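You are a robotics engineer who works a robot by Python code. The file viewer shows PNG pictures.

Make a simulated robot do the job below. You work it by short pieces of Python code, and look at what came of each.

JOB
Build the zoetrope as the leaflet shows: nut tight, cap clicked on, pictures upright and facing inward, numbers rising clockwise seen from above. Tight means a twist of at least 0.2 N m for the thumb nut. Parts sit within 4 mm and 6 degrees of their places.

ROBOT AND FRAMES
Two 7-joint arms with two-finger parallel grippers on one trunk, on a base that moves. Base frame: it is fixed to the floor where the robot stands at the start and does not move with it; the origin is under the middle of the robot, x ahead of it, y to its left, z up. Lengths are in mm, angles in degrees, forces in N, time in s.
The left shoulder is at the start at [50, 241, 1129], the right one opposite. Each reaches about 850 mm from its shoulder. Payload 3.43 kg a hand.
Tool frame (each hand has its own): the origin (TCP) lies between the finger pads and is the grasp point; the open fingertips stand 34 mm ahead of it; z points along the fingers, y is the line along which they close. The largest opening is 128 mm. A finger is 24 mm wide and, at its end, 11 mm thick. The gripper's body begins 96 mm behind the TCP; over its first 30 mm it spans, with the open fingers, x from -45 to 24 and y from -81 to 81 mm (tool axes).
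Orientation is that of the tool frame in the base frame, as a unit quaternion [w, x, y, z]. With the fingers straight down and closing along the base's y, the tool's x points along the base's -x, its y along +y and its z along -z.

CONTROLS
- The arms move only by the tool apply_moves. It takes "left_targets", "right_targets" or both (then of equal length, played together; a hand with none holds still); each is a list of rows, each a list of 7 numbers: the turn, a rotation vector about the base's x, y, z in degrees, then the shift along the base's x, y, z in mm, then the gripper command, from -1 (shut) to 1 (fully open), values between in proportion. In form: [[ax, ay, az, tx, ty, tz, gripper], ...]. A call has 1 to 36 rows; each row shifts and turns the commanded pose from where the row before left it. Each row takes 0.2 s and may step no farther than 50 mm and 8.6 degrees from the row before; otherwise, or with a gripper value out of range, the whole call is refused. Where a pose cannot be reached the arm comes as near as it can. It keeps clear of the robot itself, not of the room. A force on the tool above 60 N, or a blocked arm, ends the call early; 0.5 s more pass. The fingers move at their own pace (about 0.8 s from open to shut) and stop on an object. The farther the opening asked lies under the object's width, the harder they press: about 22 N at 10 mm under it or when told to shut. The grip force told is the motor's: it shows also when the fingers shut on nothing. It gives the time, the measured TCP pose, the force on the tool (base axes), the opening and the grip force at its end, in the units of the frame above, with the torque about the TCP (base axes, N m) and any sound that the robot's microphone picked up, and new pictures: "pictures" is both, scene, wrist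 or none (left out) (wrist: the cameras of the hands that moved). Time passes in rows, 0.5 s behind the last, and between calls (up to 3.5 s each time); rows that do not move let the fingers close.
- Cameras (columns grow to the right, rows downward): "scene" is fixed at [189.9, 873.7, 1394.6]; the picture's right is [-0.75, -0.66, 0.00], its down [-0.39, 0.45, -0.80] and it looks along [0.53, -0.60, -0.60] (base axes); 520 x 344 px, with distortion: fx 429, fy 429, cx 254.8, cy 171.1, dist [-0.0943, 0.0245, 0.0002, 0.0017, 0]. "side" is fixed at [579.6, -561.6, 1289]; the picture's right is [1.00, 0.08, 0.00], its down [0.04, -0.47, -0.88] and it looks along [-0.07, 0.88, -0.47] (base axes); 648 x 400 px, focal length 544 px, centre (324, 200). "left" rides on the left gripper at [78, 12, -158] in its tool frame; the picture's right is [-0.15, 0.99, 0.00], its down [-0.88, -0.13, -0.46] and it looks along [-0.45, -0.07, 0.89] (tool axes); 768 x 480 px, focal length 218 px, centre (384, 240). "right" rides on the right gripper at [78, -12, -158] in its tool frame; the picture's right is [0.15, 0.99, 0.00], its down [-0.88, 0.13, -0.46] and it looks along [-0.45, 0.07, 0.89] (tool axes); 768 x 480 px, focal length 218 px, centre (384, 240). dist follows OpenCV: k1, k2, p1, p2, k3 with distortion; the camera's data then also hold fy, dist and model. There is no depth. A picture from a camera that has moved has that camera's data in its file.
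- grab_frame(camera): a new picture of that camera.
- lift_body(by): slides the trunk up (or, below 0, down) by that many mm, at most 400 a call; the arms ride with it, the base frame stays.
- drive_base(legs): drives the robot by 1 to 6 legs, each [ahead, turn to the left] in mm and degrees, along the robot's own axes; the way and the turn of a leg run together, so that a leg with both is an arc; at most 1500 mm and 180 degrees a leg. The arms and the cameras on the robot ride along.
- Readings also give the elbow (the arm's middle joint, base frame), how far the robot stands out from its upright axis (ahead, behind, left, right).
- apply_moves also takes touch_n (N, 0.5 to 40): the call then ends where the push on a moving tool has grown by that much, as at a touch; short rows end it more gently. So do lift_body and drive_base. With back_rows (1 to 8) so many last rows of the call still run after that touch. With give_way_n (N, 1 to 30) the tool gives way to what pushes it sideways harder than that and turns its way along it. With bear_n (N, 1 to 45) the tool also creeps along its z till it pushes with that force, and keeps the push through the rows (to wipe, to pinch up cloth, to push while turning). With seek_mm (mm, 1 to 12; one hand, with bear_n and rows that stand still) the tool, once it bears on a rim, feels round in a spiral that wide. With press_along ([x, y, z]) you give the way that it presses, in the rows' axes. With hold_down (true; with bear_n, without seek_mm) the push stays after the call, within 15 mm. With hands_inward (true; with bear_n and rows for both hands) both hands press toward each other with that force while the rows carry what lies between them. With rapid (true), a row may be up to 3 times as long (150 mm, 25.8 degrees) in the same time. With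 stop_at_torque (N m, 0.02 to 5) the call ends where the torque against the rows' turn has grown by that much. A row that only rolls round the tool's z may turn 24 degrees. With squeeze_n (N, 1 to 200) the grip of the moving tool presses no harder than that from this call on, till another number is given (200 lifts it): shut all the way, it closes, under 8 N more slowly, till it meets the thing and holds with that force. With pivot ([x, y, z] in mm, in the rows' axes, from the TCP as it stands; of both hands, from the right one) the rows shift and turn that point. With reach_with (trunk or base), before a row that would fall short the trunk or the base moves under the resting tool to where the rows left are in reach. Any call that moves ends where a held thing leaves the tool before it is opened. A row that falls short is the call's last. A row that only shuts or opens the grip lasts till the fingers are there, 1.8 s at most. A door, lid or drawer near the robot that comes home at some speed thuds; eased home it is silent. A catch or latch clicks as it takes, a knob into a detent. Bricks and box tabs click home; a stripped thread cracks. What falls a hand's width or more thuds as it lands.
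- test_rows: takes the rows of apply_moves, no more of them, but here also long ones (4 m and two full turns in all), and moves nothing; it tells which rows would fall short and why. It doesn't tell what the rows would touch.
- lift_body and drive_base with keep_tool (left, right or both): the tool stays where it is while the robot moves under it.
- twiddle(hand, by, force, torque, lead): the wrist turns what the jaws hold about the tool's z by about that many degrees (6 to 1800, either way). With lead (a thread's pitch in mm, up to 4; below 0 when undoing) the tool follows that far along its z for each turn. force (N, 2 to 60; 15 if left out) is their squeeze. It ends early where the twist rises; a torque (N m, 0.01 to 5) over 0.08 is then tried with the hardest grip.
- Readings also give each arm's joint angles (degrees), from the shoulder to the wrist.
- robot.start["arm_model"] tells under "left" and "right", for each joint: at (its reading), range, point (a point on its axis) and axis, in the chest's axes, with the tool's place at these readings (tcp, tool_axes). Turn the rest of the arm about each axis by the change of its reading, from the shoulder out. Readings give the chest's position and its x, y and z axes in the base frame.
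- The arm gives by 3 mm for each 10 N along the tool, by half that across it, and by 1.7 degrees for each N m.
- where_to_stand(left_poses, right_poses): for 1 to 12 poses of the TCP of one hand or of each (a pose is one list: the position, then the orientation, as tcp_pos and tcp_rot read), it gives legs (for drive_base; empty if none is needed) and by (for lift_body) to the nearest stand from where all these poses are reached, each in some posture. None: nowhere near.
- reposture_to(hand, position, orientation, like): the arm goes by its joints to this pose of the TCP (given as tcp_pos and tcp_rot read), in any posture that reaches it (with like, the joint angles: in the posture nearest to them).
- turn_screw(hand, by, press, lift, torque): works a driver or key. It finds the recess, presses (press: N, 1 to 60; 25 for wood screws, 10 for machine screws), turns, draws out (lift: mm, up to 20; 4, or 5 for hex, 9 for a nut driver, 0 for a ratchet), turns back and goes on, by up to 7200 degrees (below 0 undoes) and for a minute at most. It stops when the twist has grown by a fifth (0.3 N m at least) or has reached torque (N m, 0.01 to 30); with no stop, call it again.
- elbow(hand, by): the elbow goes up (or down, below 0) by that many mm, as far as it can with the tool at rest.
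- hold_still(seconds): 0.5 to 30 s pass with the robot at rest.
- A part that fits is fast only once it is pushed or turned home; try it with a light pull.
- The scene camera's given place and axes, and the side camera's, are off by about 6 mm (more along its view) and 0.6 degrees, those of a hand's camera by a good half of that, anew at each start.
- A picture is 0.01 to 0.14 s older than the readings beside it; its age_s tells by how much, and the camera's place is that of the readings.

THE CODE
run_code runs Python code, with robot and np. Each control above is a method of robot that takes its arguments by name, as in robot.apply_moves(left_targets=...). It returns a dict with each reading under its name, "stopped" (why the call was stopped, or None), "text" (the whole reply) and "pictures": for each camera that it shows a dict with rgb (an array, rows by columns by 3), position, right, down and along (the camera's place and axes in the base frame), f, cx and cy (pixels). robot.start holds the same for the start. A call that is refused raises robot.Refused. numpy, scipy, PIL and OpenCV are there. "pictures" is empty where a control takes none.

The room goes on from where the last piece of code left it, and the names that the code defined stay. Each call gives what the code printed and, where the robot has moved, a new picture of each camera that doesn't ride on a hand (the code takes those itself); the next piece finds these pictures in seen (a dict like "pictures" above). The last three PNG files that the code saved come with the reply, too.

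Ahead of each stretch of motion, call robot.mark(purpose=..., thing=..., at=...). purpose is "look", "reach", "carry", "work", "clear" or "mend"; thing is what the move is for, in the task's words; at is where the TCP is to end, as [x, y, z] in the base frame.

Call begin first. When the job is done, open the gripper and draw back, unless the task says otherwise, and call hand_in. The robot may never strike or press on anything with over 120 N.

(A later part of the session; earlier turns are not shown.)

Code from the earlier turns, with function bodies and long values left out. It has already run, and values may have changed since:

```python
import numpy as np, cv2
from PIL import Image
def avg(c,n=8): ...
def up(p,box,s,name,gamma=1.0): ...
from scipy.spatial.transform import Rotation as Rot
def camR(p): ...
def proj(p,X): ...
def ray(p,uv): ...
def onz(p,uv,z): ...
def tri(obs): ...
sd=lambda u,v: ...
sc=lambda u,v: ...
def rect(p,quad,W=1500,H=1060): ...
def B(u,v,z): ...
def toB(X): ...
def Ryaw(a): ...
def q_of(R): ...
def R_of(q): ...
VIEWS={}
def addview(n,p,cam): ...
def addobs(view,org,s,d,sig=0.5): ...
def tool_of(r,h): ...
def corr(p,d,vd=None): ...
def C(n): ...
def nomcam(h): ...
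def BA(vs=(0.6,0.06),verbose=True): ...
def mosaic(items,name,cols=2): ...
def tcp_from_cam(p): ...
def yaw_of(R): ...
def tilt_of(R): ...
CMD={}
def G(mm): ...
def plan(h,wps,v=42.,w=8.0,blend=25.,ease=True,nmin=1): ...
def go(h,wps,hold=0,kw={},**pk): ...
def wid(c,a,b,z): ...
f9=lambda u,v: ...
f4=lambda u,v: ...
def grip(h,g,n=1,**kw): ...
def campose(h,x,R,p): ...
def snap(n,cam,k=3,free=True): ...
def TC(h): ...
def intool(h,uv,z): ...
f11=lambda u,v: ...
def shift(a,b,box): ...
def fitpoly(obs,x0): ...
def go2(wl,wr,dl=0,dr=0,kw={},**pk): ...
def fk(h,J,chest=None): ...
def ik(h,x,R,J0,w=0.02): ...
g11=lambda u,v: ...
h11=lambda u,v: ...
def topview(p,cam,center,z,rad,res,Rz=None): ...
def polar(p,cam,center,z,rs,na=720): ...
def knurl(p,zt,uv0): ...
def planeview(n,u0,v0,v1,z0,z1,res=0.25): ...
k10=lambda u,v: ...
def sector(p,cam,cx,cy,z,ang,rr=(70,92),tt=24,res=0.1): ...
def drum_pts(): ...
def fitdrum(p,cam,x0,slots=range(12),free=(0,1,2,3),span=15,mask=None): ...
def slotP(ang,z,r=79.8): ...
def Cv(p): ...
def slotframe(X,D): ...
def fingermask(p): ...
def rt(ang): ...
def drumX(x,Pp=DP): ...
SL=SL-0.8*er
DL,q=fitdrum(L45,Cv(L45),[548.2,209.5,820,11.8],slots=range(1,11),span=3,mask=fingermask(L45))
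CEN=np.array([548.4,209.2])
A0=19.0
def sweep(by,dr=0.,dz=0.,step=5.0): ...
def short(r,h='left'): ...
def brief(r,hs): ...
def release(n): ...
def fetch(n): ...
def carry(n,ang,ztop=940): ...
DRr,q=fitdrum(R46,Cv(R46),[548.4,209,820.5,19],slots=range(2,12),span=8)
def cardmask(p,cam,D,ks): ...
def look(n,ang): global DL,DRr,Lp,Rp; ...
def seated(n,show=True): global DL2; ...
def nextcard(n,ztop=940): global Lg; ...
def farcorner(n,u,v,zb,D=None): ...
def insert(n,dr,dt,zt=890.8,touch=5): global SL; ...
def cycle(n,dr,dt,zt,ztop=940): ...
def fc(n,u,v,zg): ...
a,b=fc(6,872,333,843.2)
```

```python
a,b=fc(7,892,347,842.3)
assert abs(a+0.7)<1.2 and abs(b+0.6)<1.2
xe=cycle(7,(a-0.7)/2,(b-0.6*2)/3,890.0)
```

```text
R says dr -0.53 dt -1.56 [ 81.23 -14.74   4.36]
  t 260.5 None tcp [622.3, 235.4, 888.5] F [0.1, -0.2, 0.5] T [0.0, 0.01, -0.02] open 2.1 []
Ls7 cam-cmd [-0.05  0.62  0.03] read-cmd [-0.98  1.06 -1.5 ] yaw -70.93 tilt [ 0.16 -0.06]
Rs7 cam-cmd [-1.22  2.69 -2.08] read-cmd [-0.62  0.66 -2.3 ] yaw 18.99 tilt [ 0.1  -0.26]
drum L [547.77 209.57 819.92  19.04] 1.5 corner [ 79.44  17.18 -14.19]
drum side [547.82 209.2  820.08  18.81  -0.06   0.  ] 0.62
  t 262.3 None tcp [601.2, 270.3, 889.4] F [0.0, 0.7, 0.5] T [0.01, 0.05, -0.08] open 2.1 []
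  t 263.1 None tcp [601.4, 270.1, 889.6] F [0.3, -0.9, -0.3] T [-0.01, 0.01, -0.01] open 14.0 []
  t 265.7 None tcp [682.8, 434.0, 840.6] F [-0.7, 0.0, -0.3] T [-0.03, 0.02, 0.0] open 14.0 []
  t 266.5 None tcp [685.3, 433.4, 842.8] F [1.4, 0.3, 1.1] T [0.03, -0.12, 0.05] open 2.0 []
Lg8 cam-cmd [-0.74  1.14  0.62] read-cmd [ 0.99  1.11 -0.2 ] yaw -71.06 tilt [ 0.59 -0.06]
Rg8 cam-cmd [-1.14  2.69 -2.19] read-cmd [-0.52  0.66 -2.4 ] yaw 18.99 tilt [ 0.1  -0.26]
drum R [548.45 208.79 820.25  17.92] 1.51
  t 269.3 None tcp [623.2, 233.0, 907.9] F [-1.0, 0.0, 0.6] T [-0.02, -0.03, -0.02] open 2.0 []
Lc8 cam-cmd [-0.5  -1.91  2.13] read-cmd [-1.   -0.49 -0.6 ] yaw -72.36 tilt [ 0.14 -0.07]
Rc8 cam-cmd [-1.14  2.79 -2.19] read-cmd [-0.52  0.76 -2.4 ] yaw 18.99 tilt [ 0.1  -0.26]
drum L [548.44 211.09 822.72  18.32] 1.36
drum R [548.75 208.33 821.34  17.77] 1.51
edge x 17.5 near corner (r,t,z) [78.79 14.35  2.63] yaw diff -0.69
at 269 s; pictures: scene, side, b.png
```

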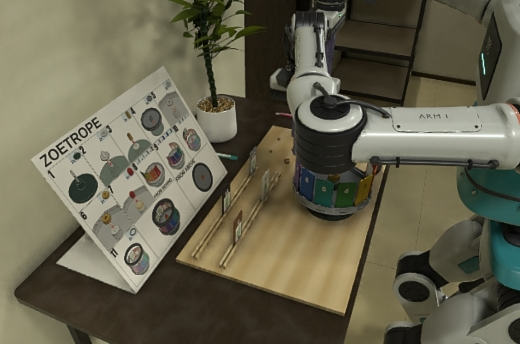

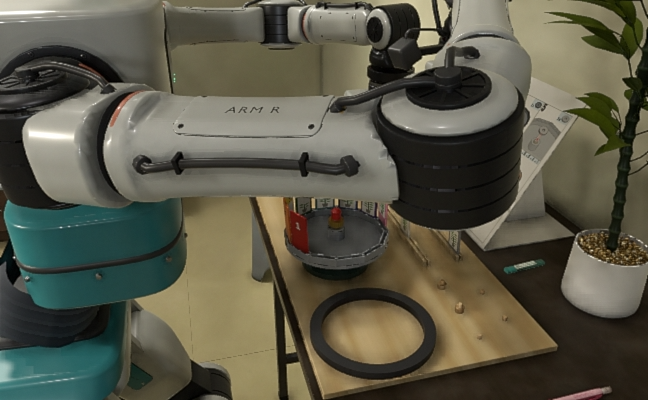

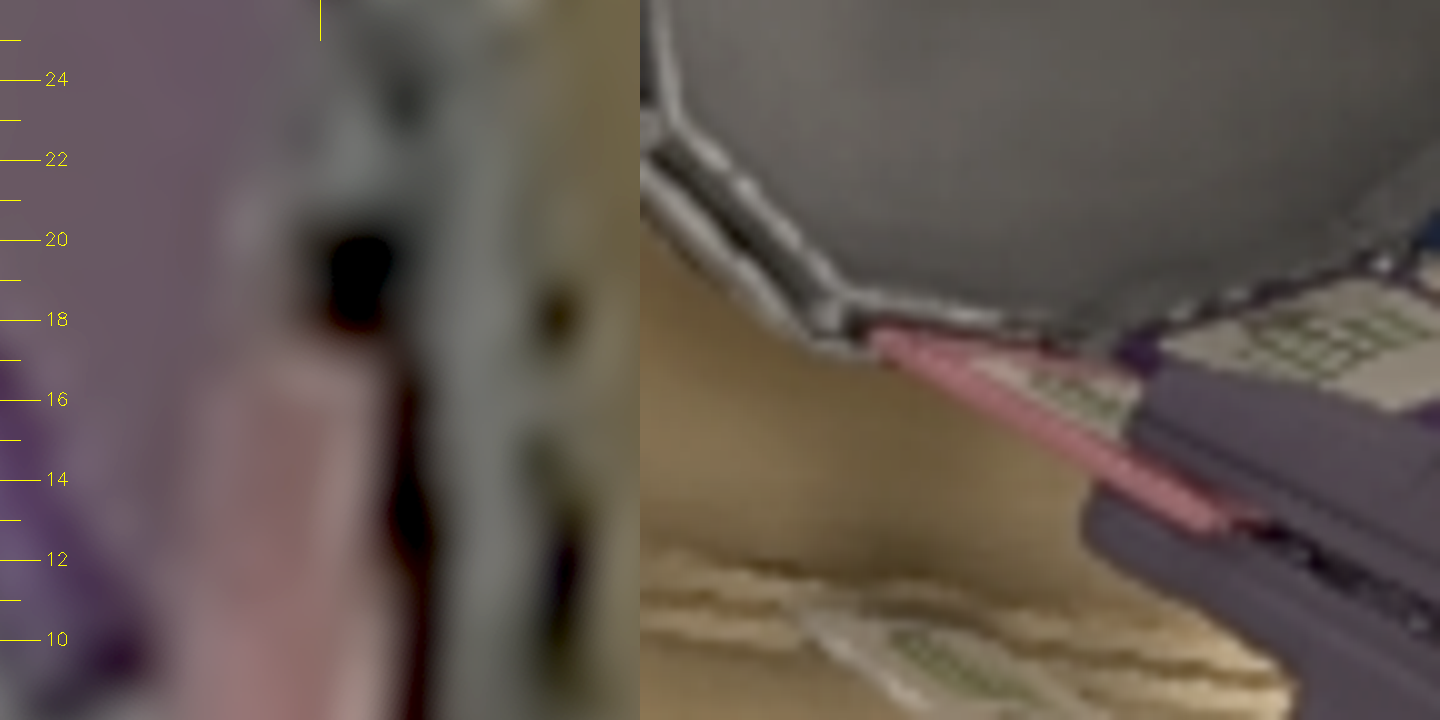

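```python
a,b=fc(8,868,336,842.5)
assert abs(a-0.3)<1.2 and abs(b-0.9)<1.3
xe=cycle(8,(a+0.3)/2,(b+0.9*2)/3,890.0)
```

```text
R says dr 0.48 dt 0.92 [ 80.22 -17.22   4.82]
  t 271.1 None tcp [623.6, 235.8, 890.0] F [-0.2, -0.8, 0.8] T [-0.08, 0.0, 0.01] open 2.0 []
Ls8 cam-cmd [-0.14  0.36  0.03] read-cmd [-0.69  1.32  0.  ] yaw -71.91 tilt [ 0.2  -0.05]
Rs8 cam-cmd [-1.3   2.7  -2.07] read-cmd [-0.72  0.66 -2.2 ] yaw 18.99 tilt [ 0.11 -0.26]
drum L [548.47 213.37 824.78  18.81] 1.25 corner [ 78.93  13.89 -18.3 ]
drum side [548.25 209.2  820.31  17.94   0.12   0.  ] 0.64
  t 273.4 None tcp [601.2, 270.3, 889.7] F [0.0, -0.8, 1.4] T [-0.09, 0.02, 0.0] open 2.0 []
  t 274.2 None tcp [601.2, 270.5, 889.6] F [1.0, -0.4, -0.6] T [0.04, -0.03, -0.01] open 13.7 []
  t 276.8 None tcp [619.9, 436.8, 840.7] F [-0.1, -0.8, 0.4] T [0.02, -0.01, -0.03] open 13.7 []
  t 277.4 None tcp [620.1, 436.9, 840.8] F [1.3, 0.8, 0.2] T [-0.02, -0.04, 0.02] open 2.1 []
Lg9 cam-cmd [ 0.46  0.2  -1.78] read-cmd [-0.01  0.59 -2.2 ] yaw -71.24 tilt [0.23 0.27]
Rg9 cam-cmd [-1.14  2.79 -2.19] read-cmd [-0.62  0.76 -2.4 ] yaw 18.99 tilt [ 0.1  -0.26]
drum R [548.42 208.03 822.13  18.32] 1.45
  t 280.3 None tcp [623.8, 234.2, 907.2] F [-0.1, 0.2, -0.6] T [0.01, 0.02, 0.01] open 2.1 []
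Lc9 cam-cmd [ 0.42 -0.31 -0.27] read-cmd [-0.23  0.18 -1.3 ] yaw -72.14 tilt [ 0.28 -0.01]
Rc9 cam-cmd [-1.4   2.79 -1.97] read-cmd [-0.72  0.76 -2.2 ] yaw 18.99 tilt [ 0.11 -0.26]
drum L [550.31 219.49 833.56  17.38] 1.32
drum R [548.83 207.18 824.07  18.15] 1.59
edge x 16.25 near corner (r,t,z) [74.98  7.93 -8.98] yaw diff 0.48
at 280 s; pictures: scene, side, b.png
```

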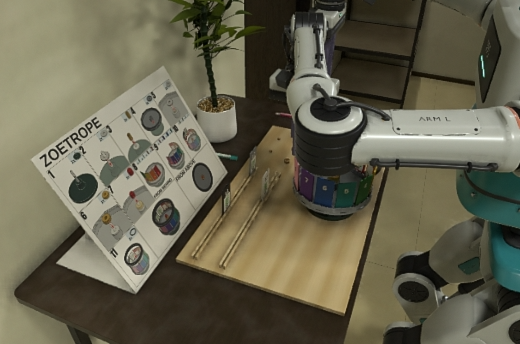

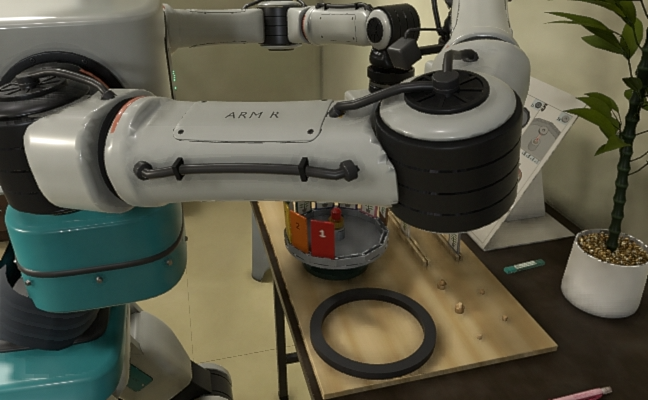

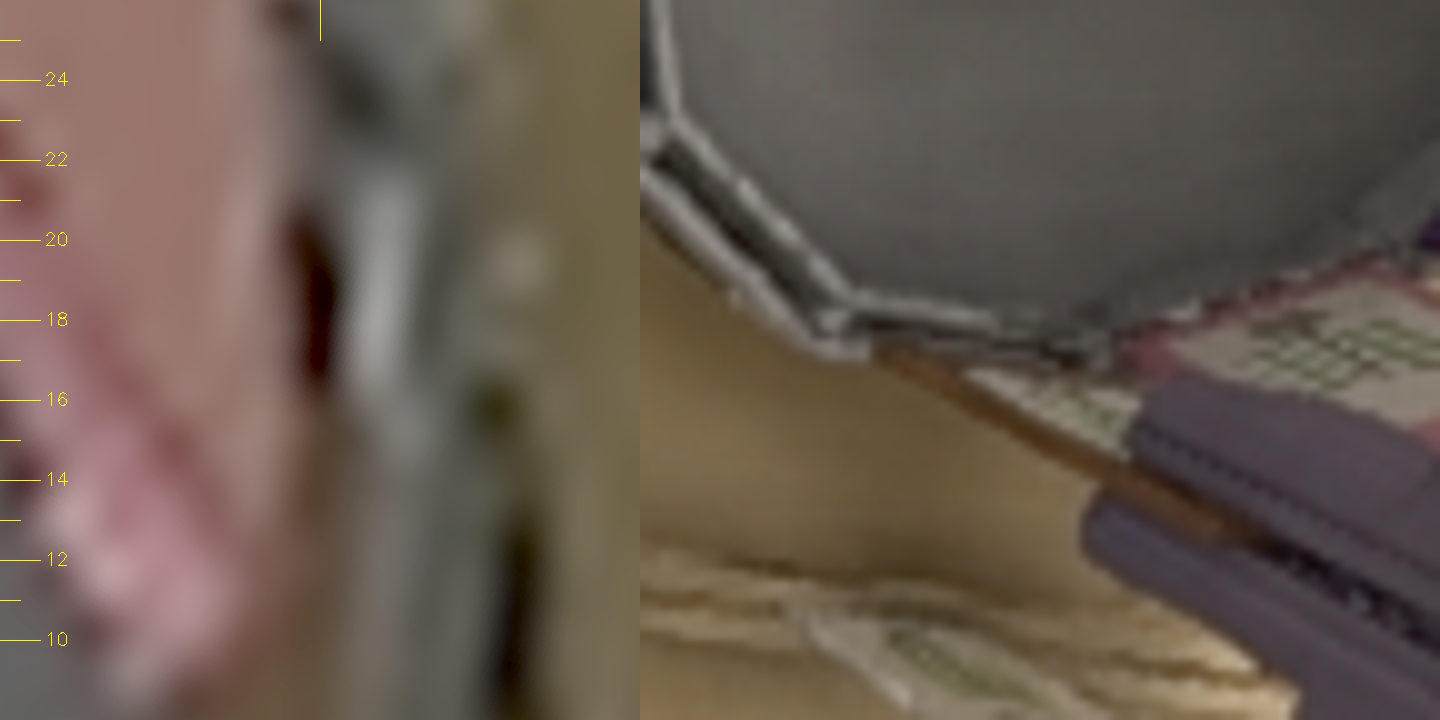

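```python
RC=[548.3,208.6,820.6]
def drumR(p,ks,a=19,span=5):
    D0_=RC+[a]; return fitdrum(p,Cv(p),D0_,slots=range(0,12),free=(3,),span=span,mask=cardmask(p,Cv(p),D0_,ks))
def farcorner(n,u,v,zb):
    p=VIEWS['Rc%d'%n]; D,q=drumR(p,range(0,n)); return np.r_[slotframe(onz(Cv(p),(490+(u-640)/10,165+v/10),zb),D),D[3],q]
for n,u,v,zg,used in((2,882,340,843.3,(0,0)),(3,874,342,841.3,(-.8,1.85)),(4,890,345,842.3,(-.16,-.33)),(5,878,348,841.9,(-1.8,0)),(6,872,333,843.2,(0,.6)),(7,892,347,842.3,(-.6,-.9)),(8,868,336,842.5,(.4,.9)),(9,874,348,840.9,(0,0))):
    zb=VIEWS['Lc%d'%n]['x'][2]-(zg-759.8); c=farcorner(n,u,v,zb); print(n,c,'after',c[:2]+used)
mosaic([(VIEWS['Lc8'],(362,165,406,225),16,.6),(Lp,(362,165,406,225),16,.6)],'a.png')
up(Rp,(440,40,680,260),6,'b.png',0.7)
```

```text
2 [ 80.68 -16.09   3.83  19.15   1.47] after [ 80.68 -16.09]
3 [ 80.7  -18.3    5.68  19.1    1.49] after [ 79.9  -16.45]
4 [ 80.97 -15.75   5.53  19.13   1.55] after [ 80.81 -16.08]
5 [ 81.76 -16.72   5.11  18.96   1.52] after [ 79.96 -16.72]
6 [ 80.2  -17.12   4.13  18.49   1.44] after [ 80.2  -16.52]
7 [ 81.29 -14.84   4.61  19.18   1.48] after [ 80.69 -15.74]
8 [ 80.5  -17.92   5.58  17.98   1.5 ] after [ 80.9  -17.02]
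9 [ 81.73 -17.12   6.41  18.27   1.57] after [ 81.73 -17.12]
at 280 s; pictures: a.png, b.png
```

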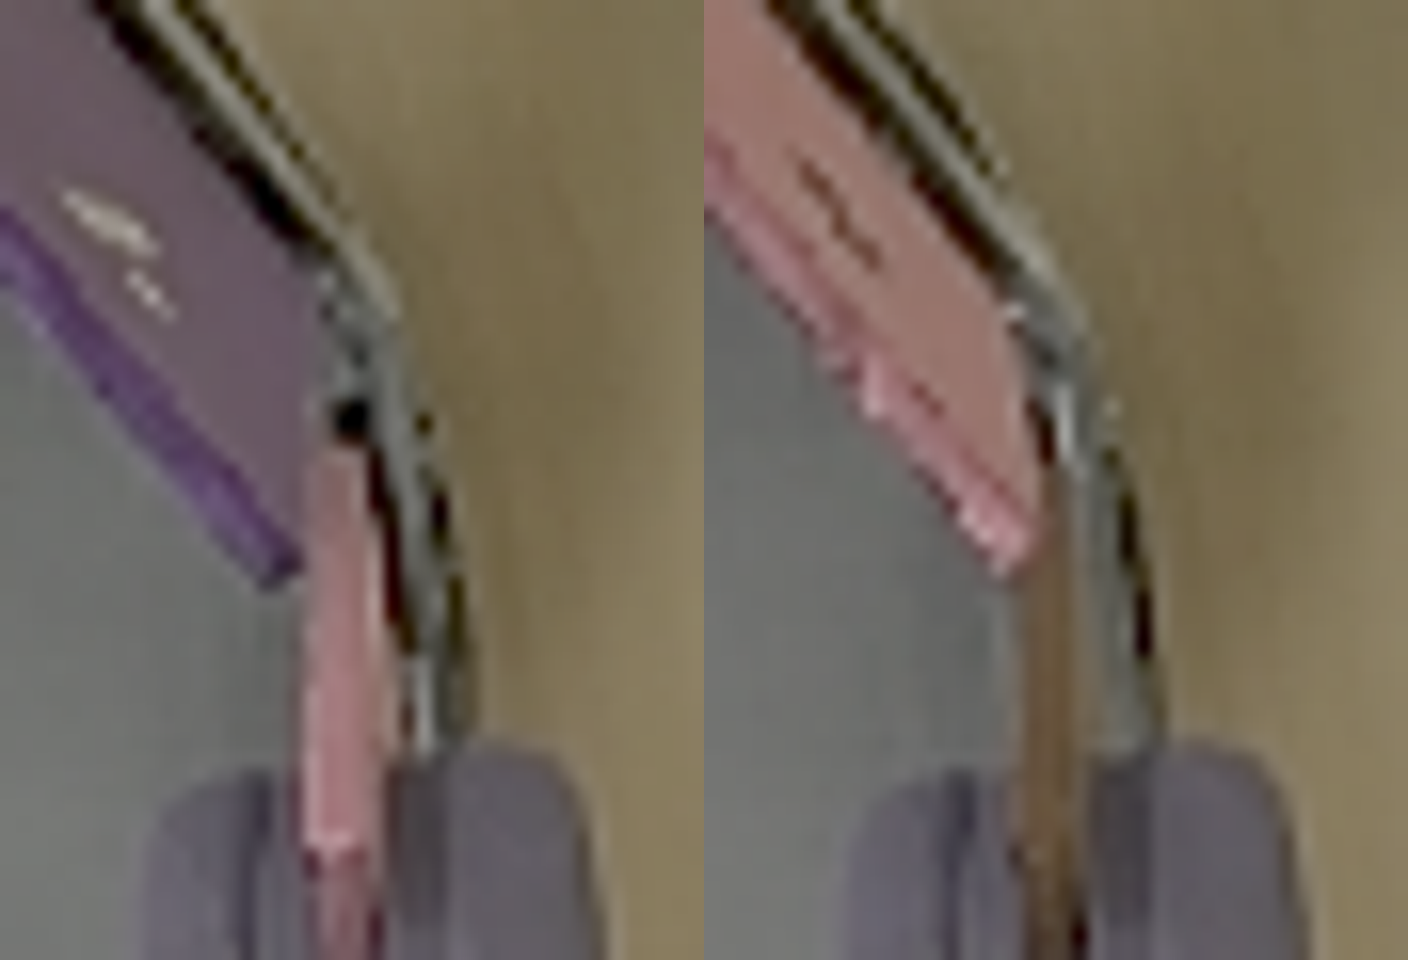

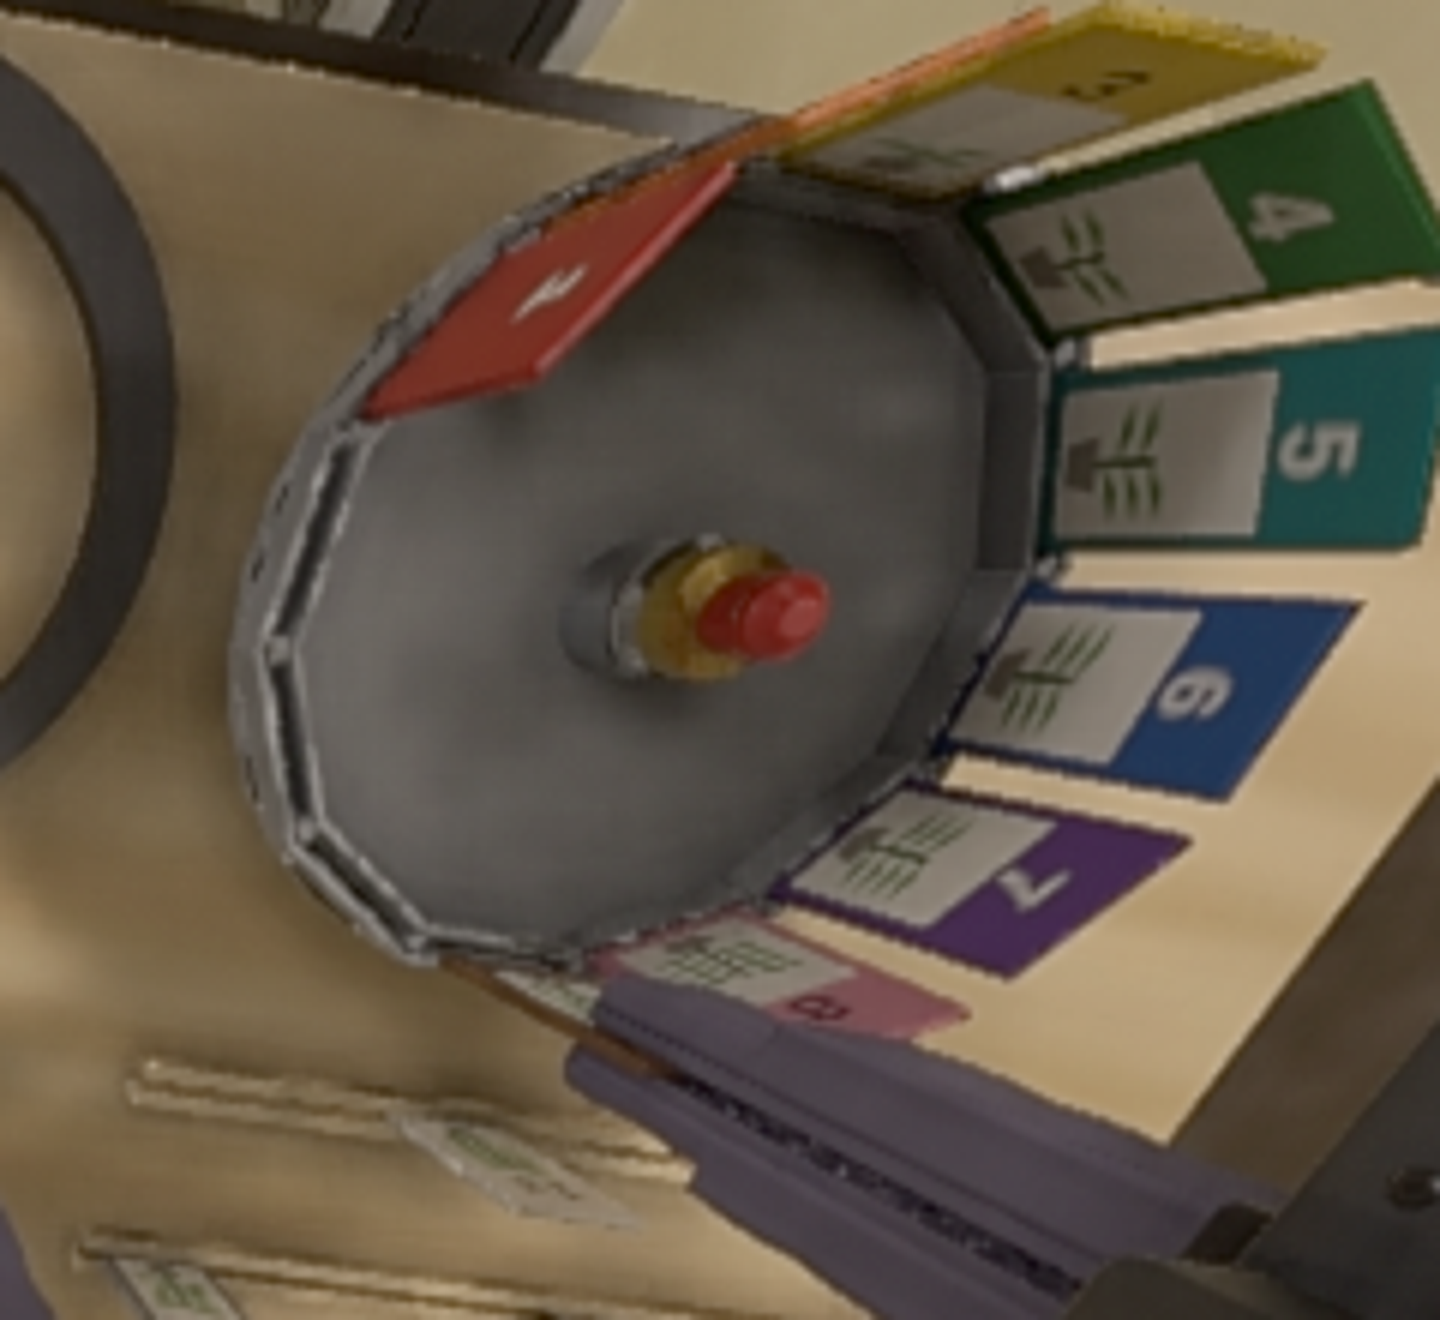

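```python
def look(n,ang):
    global Lp,Rp,DL,DRr
    Lp=snap('Lc%d'%n,'left',6); Rp=snap('Rc%d'%n,'right',5)
    DRr,q=drumR(Rp,range(0,n),ang,3) if n<11 else drumR2(Rp,ang); DL=DRr.copy(); print('drum R',DRr,round(q,2))
    xs=np.arange(26,8,-0.05); ys=np.arange(-8,8,0.05); YY,XX=np.meshgrid(ys,xs)
    uv=proj(TC('left'),np.c_[XX.ravel(),YY.ravel(),np.full(XX.size,83.5)])-.5
    a=cv2.remap(Lp['rgb'],uv[:,0].reshape(XX.shape).astype(np.float32),uv[:,1].reshape(XX.shape).astype(np.float32),cv2.INTER_CUBIC)
    a=cv2.resize((255*(a/255.)**.6).astype(np.uint8),None,fx=2,fy=2,interpolation=cv2.INTER_CUBIC)
    for xx in range(10,26,1): cv2.line(a,(0,int((26-xx)*40)),(20 if xx%2 else 40,int((26-xx)*40)),(255,255,0),1)
    for xx in range(10,26,2): cv2.putText(a,str(xx),(44,int((26-xx)*40)+5),0,.6,(255,255,0),1)
    cv2.line(a,(320,0),(320,40),(255,255,0),1)
    b=np.array(Image.fromarray((255*(Rp['rgb']/255.)**.7).astype(np.uint8)).crop((490,165,570,237)).resize((800,720),Image.BICUBIC))
    Image.fromarray(np.hstack([a,b])).save('b.png'); mosaic([(Lg,(362,165,406,225),14,.6),(Lp,(362,165,406,225),14,.6)],'a.png')
    print('card bottom z',Lp['x'][2]-(Lg['x'][2]-759.8),'grasp z',Lg['x'][2])
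def drumR2(p,a,span=3):
    # the slots on the right camera's side stay visible from outside even with cards in them
    return fitdrum(p,Cv(p),RC+[a],slots=[0,11,10,9] if span>3 else [11,10,9],free=(3,),span=span)
def seated(n,show=True):
    global DL2
    Lq=snap('Ls%d'%n,'left',4,free=False); Rq=snap('Rs%d'%n,'right',3)
    DL2,q=drumR(Rq,range(0,n),DL[3],2) if n<11 else drumR2(Rq,DL[3],2); print('drum R',DL2,round(q,2))
    mosaic([(Lq,(362,165,406,225),12,.7),(Rq,(490,170,560,230),12,.7)],'c.png')
def nextcard(n,ztop=940):
    global Lg
    robot.mark(purpose="work",thing=f"drum (turn the next slot round by card {n-1})",at=list(slotP(49,891)))
    r=sweep(A0+30.5-DL2[3]); assert not r['stopped']
    r=release(n-1)
    r=fetch(n); assert not r['stopped'] and 1<r['left_opening']<4
    Lg=snap('Lg%d'%n,'left',5,free=False); Rq=snap('Rg%d'%n,'right',3)
    D_,q=drumR(Rq,range(1,n),A0,6); print('drum R',D_,round(q,2))
    ang=D_[3]-0.1; assert abs(ang-A0)<4
    r=carry(n,ang,ztop); assert not r['stopped']
    look(n,ang)
DL=np.r_[RC,18.27]; DRr=DL.copy()
cycle(9,-1.2,1.4,888.9)
```

```text
t 282.2 None tcp [622.4, 234.9, 888.0] F [0.8, 0.9, 0.8] T [-0.03, -0.03, -0.01] open 2.1 []
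Ls9 cam-cmd [-0.12 -0.55 -0.31] read-cmd [-0.05 -0.08 -0.9 ] yaw -71.58 tilt [0.33 0.02]
Rs9 cam-cmd [-1.22  2.69 -2.08] read-cmd [-0.62  0.66 -2.3 ] yaw 18.99 tilt [ 0.1  -0.26]
drum R [548.3  208.6  820.6   18.06] 1.53
  t 284.2 None tcp [597.4, 270.1, 888.7] F [1.0, 1.4, 0.9] T [0.06, -0.08, -0.03] open 2.1 []
  t 284.9 None tcp [597.5, 268.5, 888.1] F [-0.1, 0.7, 1.1] T [-0.02, -0.06, 0.03] open 14.0 []
  t 287.5 None tcp [748.5, 243.1, 840.9] F [-0.4, -0.4, 0.1] T [0.0, -0.01, 0.02] open 14.0 []
  t 288.0 None tcp [750.2, 243.5, 841.6] F [2.4, 0.5, 0.5] T [0.04, -0.16, 0.0] open 2.3 []
Lg10 cam-cmd [ 1.13 -0.22 -1.11] read-cmd [ 0.97 -0.57 -1.4 ] yaw -71.03 tilt [0.45 0.04]
Rg10 cam-cmd [-1.05  2.78 -2.2 ] read-cmd [-0.42  0.76 -2.4 ] yaw 18.99 tilt [ 0.04 -0.27]
drum R [548.3  208.6  820.6   18.92] 1.07
  t 290.3 None tcp [623.9, 235.9, 908.4] F [0.7, 0.4, 0.0] T [0.01, -0.04, 0.0] open 2.1 []
Lc10 cam-cmd [-1.33 -0.12  0.04] read-cmd [ 0.16  1.02 -0.1 ] yaw -71.08 tilt [ 0.2  -0.06]
Rc10 cam-cmd [-1.23  2.67 -2.09] read-cmd [-0.62  0.66 -2.3 ] yaw 18.98 tilt [ 0.1  -0.26]
drum R [548.3  208.6  820.6   19.27] 1.55
card bottom z 826.537437966989 grasp z 841.7468290422332
at 290 s; pictures: scene, side, c.png, b.png, a.png
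```

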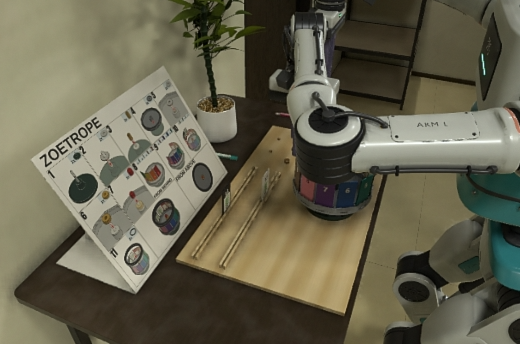

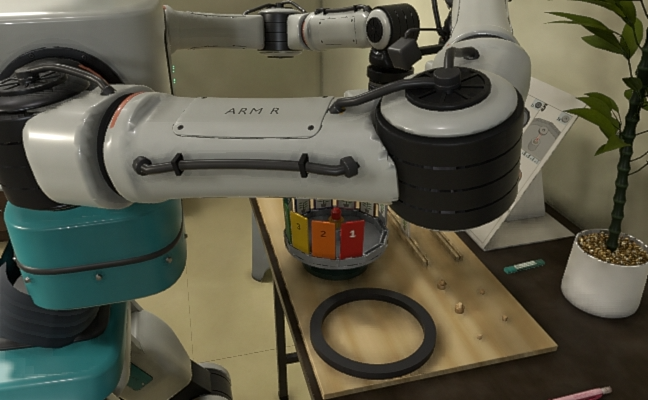

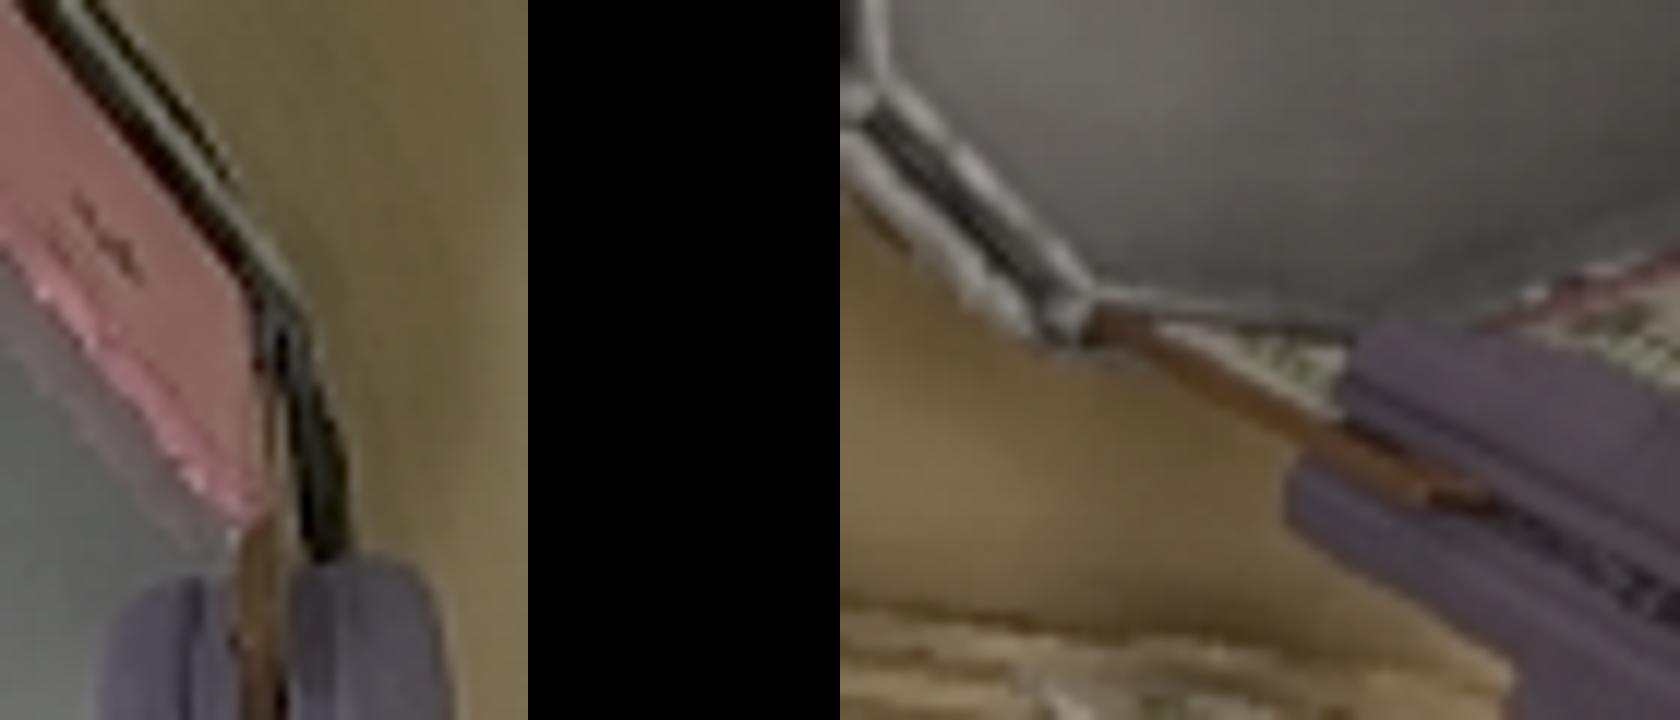

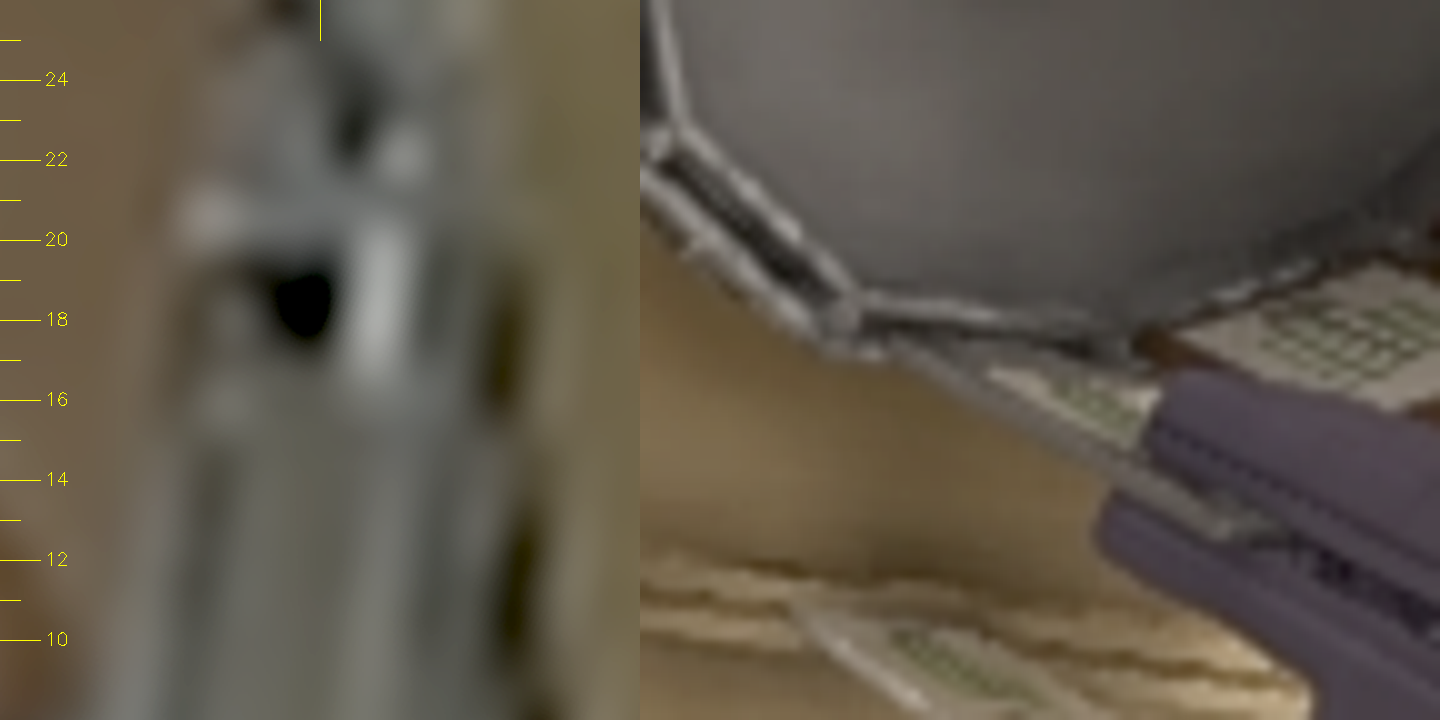

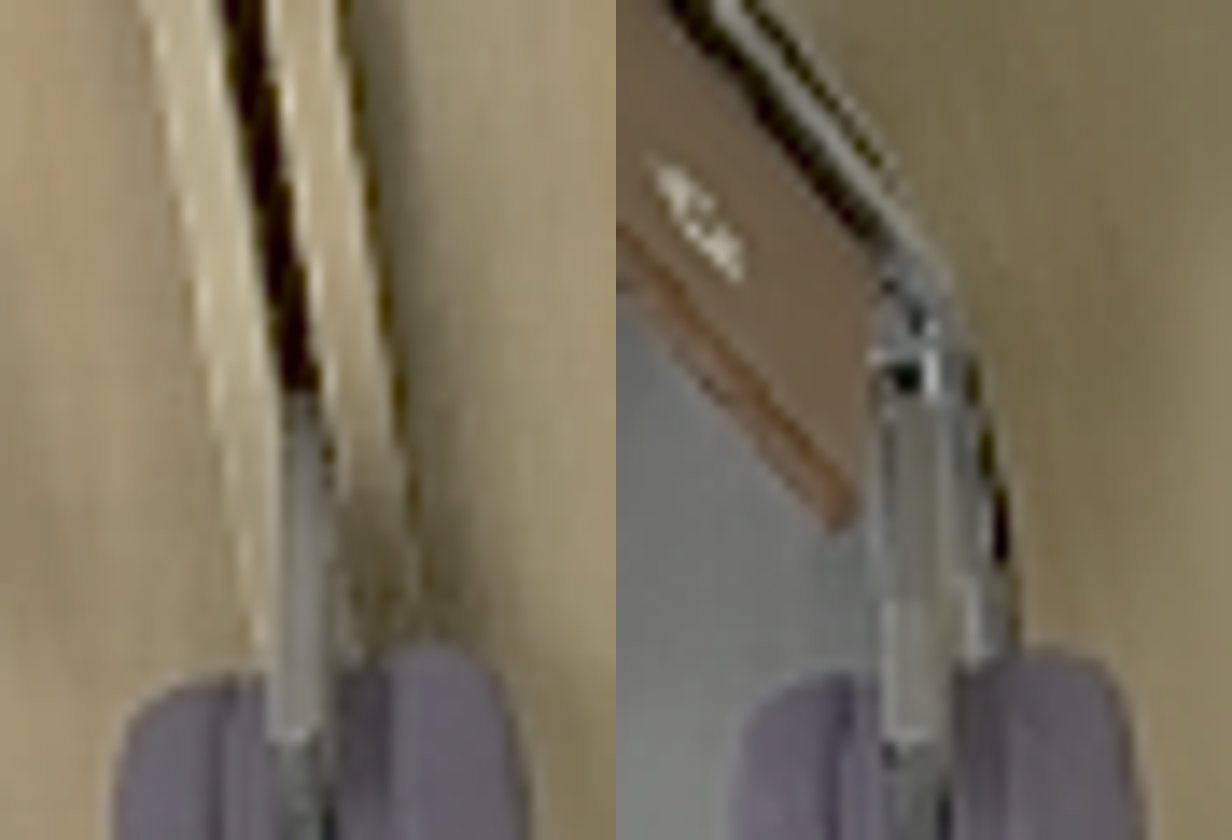

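```python
def fc(n,u,v):
    zb=Lp['x'][2]-(Lg['x'][2]-759.8); c=slotframe(onz(Cv(Rp),(490+(u-640)/10,165+v/10),zb),DRr); print('R says dr %.2f dt %.2f'%(80.45-c[0],-16.35-c[1])); return 80.45-c[0],-16.35-c[1]
a,b=fc(10,889,345)
assert abs(a+0.9)<1.2 and abs(b-0.1)<1.3
cycle(10,(a-0.9)/2,(b+0.1*2)/3,889.4)
```

```text
R says dr -0.37 dt 0.01
  t 292.2 None tcp [624.0, 235.2, 888.0] F [0.3, 0.7, 1.1] T [-0.01, -0.03, 0.03] open 2.1 []
Ls10 cam-cmd [-0.49 -0.55 -1.2 ] read-cmd [ 0.88  0.47 -1.4 ] yaw -71.09 tilt [ 0.25 -0.03]
Rs10 cam-cmd [-1.22  2.7  -2.08] read-cmd [-0.62  0.66 -2.3 ] yaw 18.99 tilt [ 0.1  -0.26]
drum R [548.3  208.6  820.6   18.51] 1.47
  t 294.4 None tcp [599.1, 269.8, 889.2] F [0.8, 0.5, 1.7] T [0.04, -0.05, -0.01] open 2.1 []
  t 295.2 None tcp [598.8, 270.0, 889.0] F [0.0, 0.0, 0.0] T [-0.02, -0.04, 0.03] open 14.2 []
  t 297.6 None tcp [699.7, 386.8, 841.1] F [-0.1, 0.2, 0.4] T [-0.02, 0.03, 0.0] open 14.2 []
  t 298.2 None tcp [701.6, 386.4, 842.1] F [2.4, 0.6, 0.0] T [0.01, -0.1, 0.01] open 1.9 []
Lg11 cam-cmd [ 0.4   0.59 -1.46] read-cmd [ 1.04  1.29 -0.9 ] yaw -71.08 tilt [ 0.26 -0.13]
Rg11 cam-cmd [-0.96  2.78 -2.2 ] read-cmd [-0.32  0.76 -2.4 ] yaw 18.99 tilt [ 0.04 -0.27]
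drum R [548.3  208.6  820.6   19.93] 1.23
  t 300.6 None tcp [619.8, 237.2, 907.4] F [-0.1, 0.5, -0.8] T [0.0, -0.01, 0.02] open 2.1 []
Lc11 cam-cmd [-3.24  0.74  0.08] read-cmd [-3.48  1.   -1.1 ] yaw -70.57 tilt [0.18 0.  ]
Rc11 cam-cmd [-1.12  2.69 -2.08] read-cmd [-0.52  0.66 -2.3 ] yaw 18.98 tilt [ 0.1  -0.26]
drum R [548.3  208.6  820.6   19.22] 0.42
card bottom z 826.2260638443578 grasp z 841.8201708262563
at 301 s; pictures: scene, side, c.png, b.png, a.png
```

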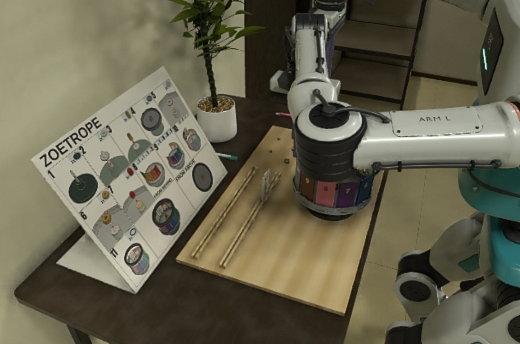

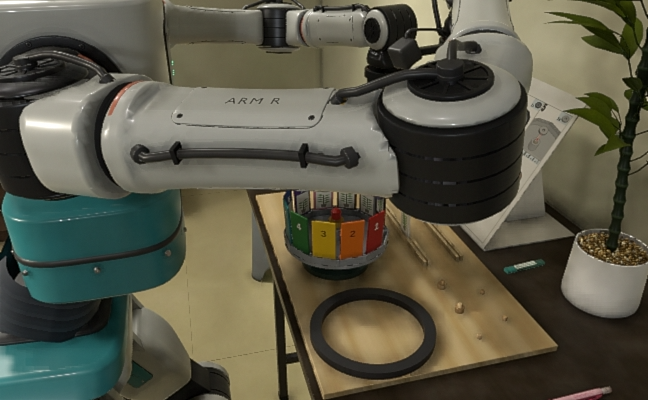

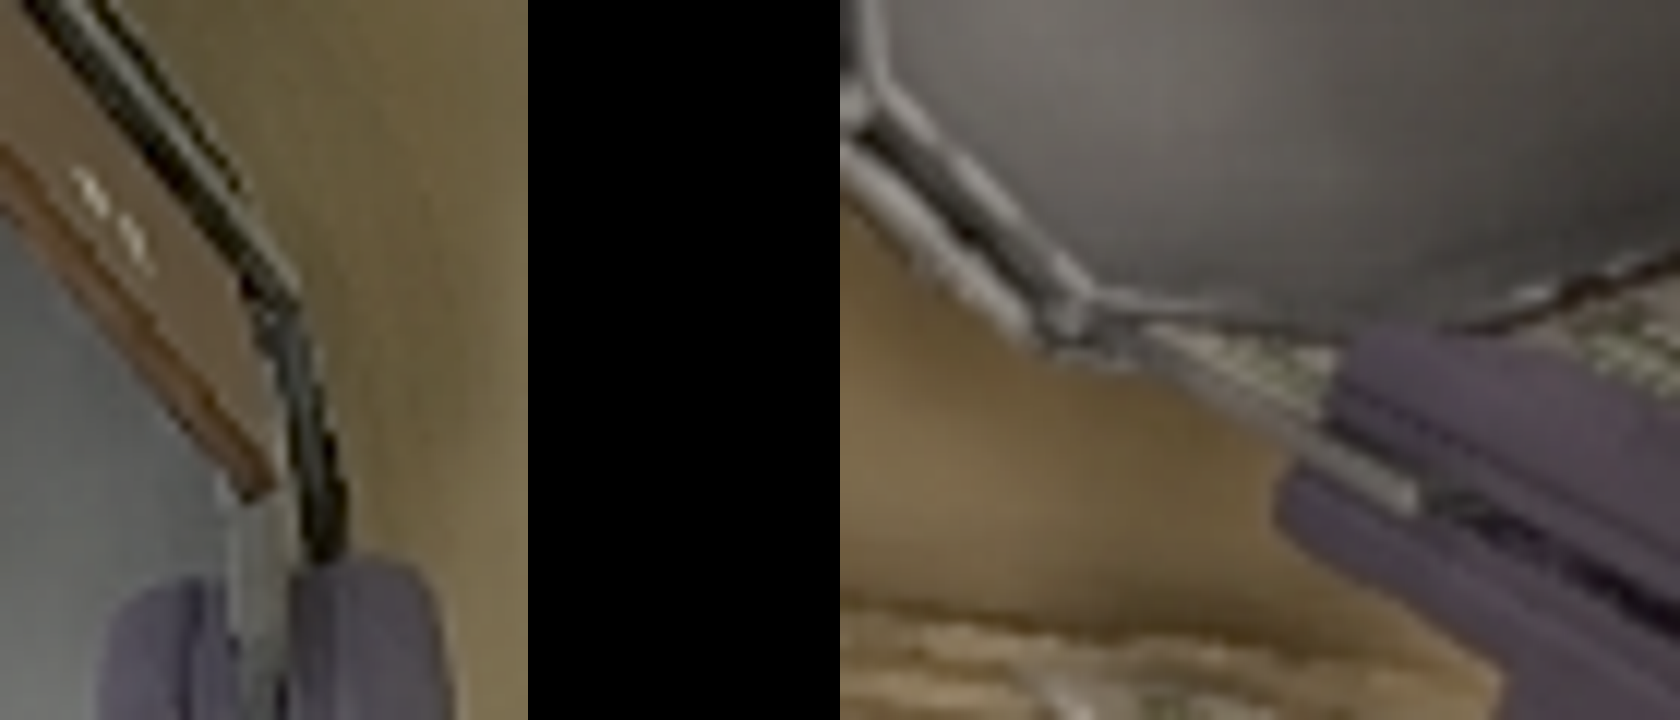

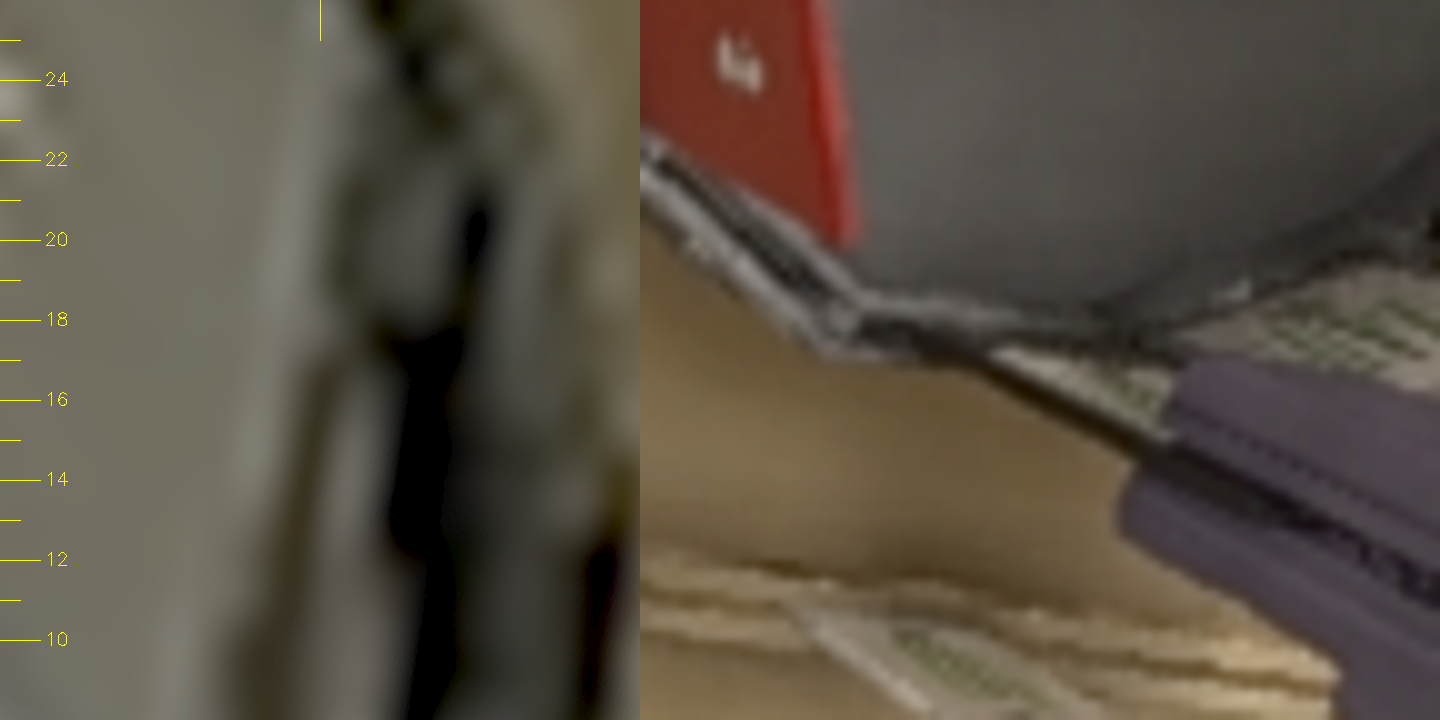

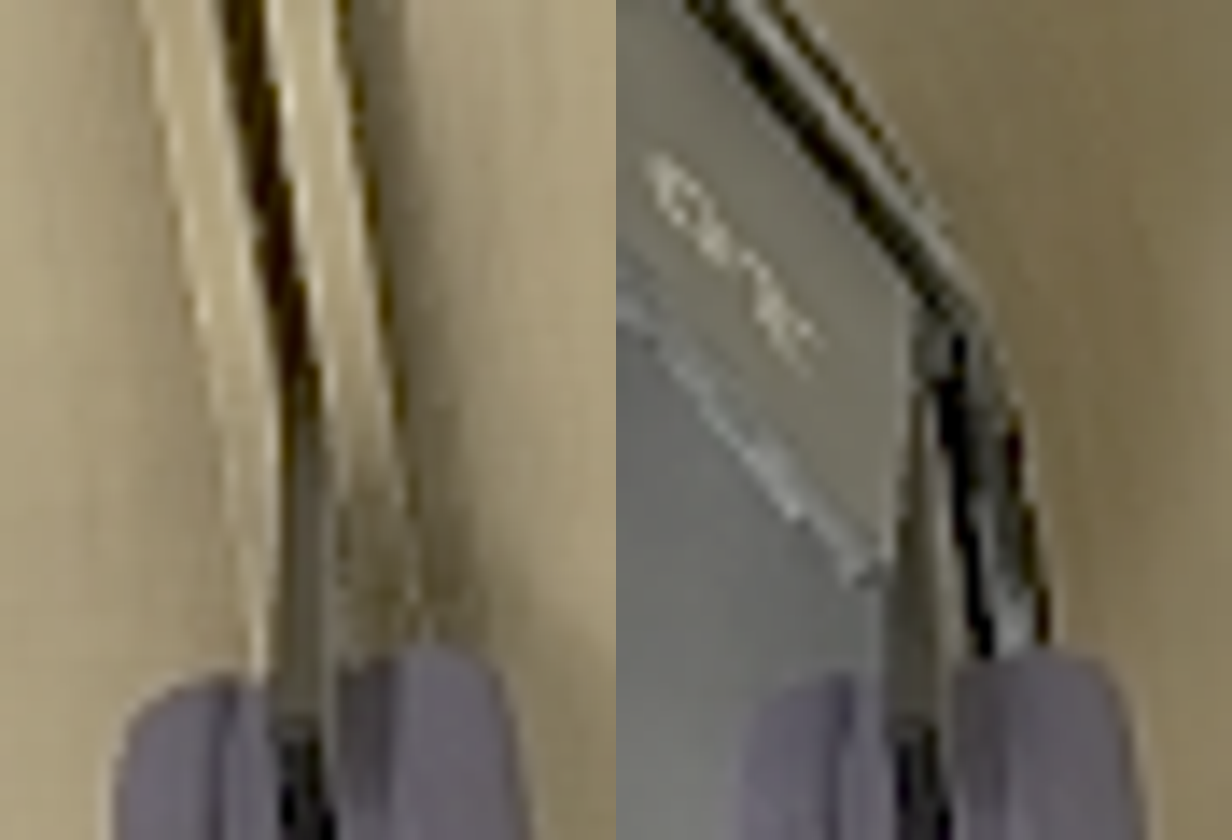

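```python
er,et=rt(19.4)
x=CMD['left'][0]+2.0*er-2.4*et+[0,0,-3]
r=go('left',[(x,None,None)],v=5,ease=False)
look(11,19.4)
```

```text
t 301.3 None tcp [624.5, 236.8, 906.2] F [0.6, -0.9, -0.2] T [0.03, 0.0, -0.01] open 2.1 []
Lc11 cam-cmd [-2.33 -0.73  0.48] read-cmd [-1.46  2.2   0.7 ] yaw -70.61 tilt [0.29 0.02]
Rc11 cam-cmd [-1.18  2.78 -2.07] read-cmd [-0.62  0.76 -2.2 ] yaw 18.99 tilt [ 0.11 -0.26]
drum R [548.3  208.6  820.6   19.21] 0.38
card bottom z 823.7749254263136 grasp z 841.8201708262563
at 301 s; pictures: scene, side, b.png, a.png
```

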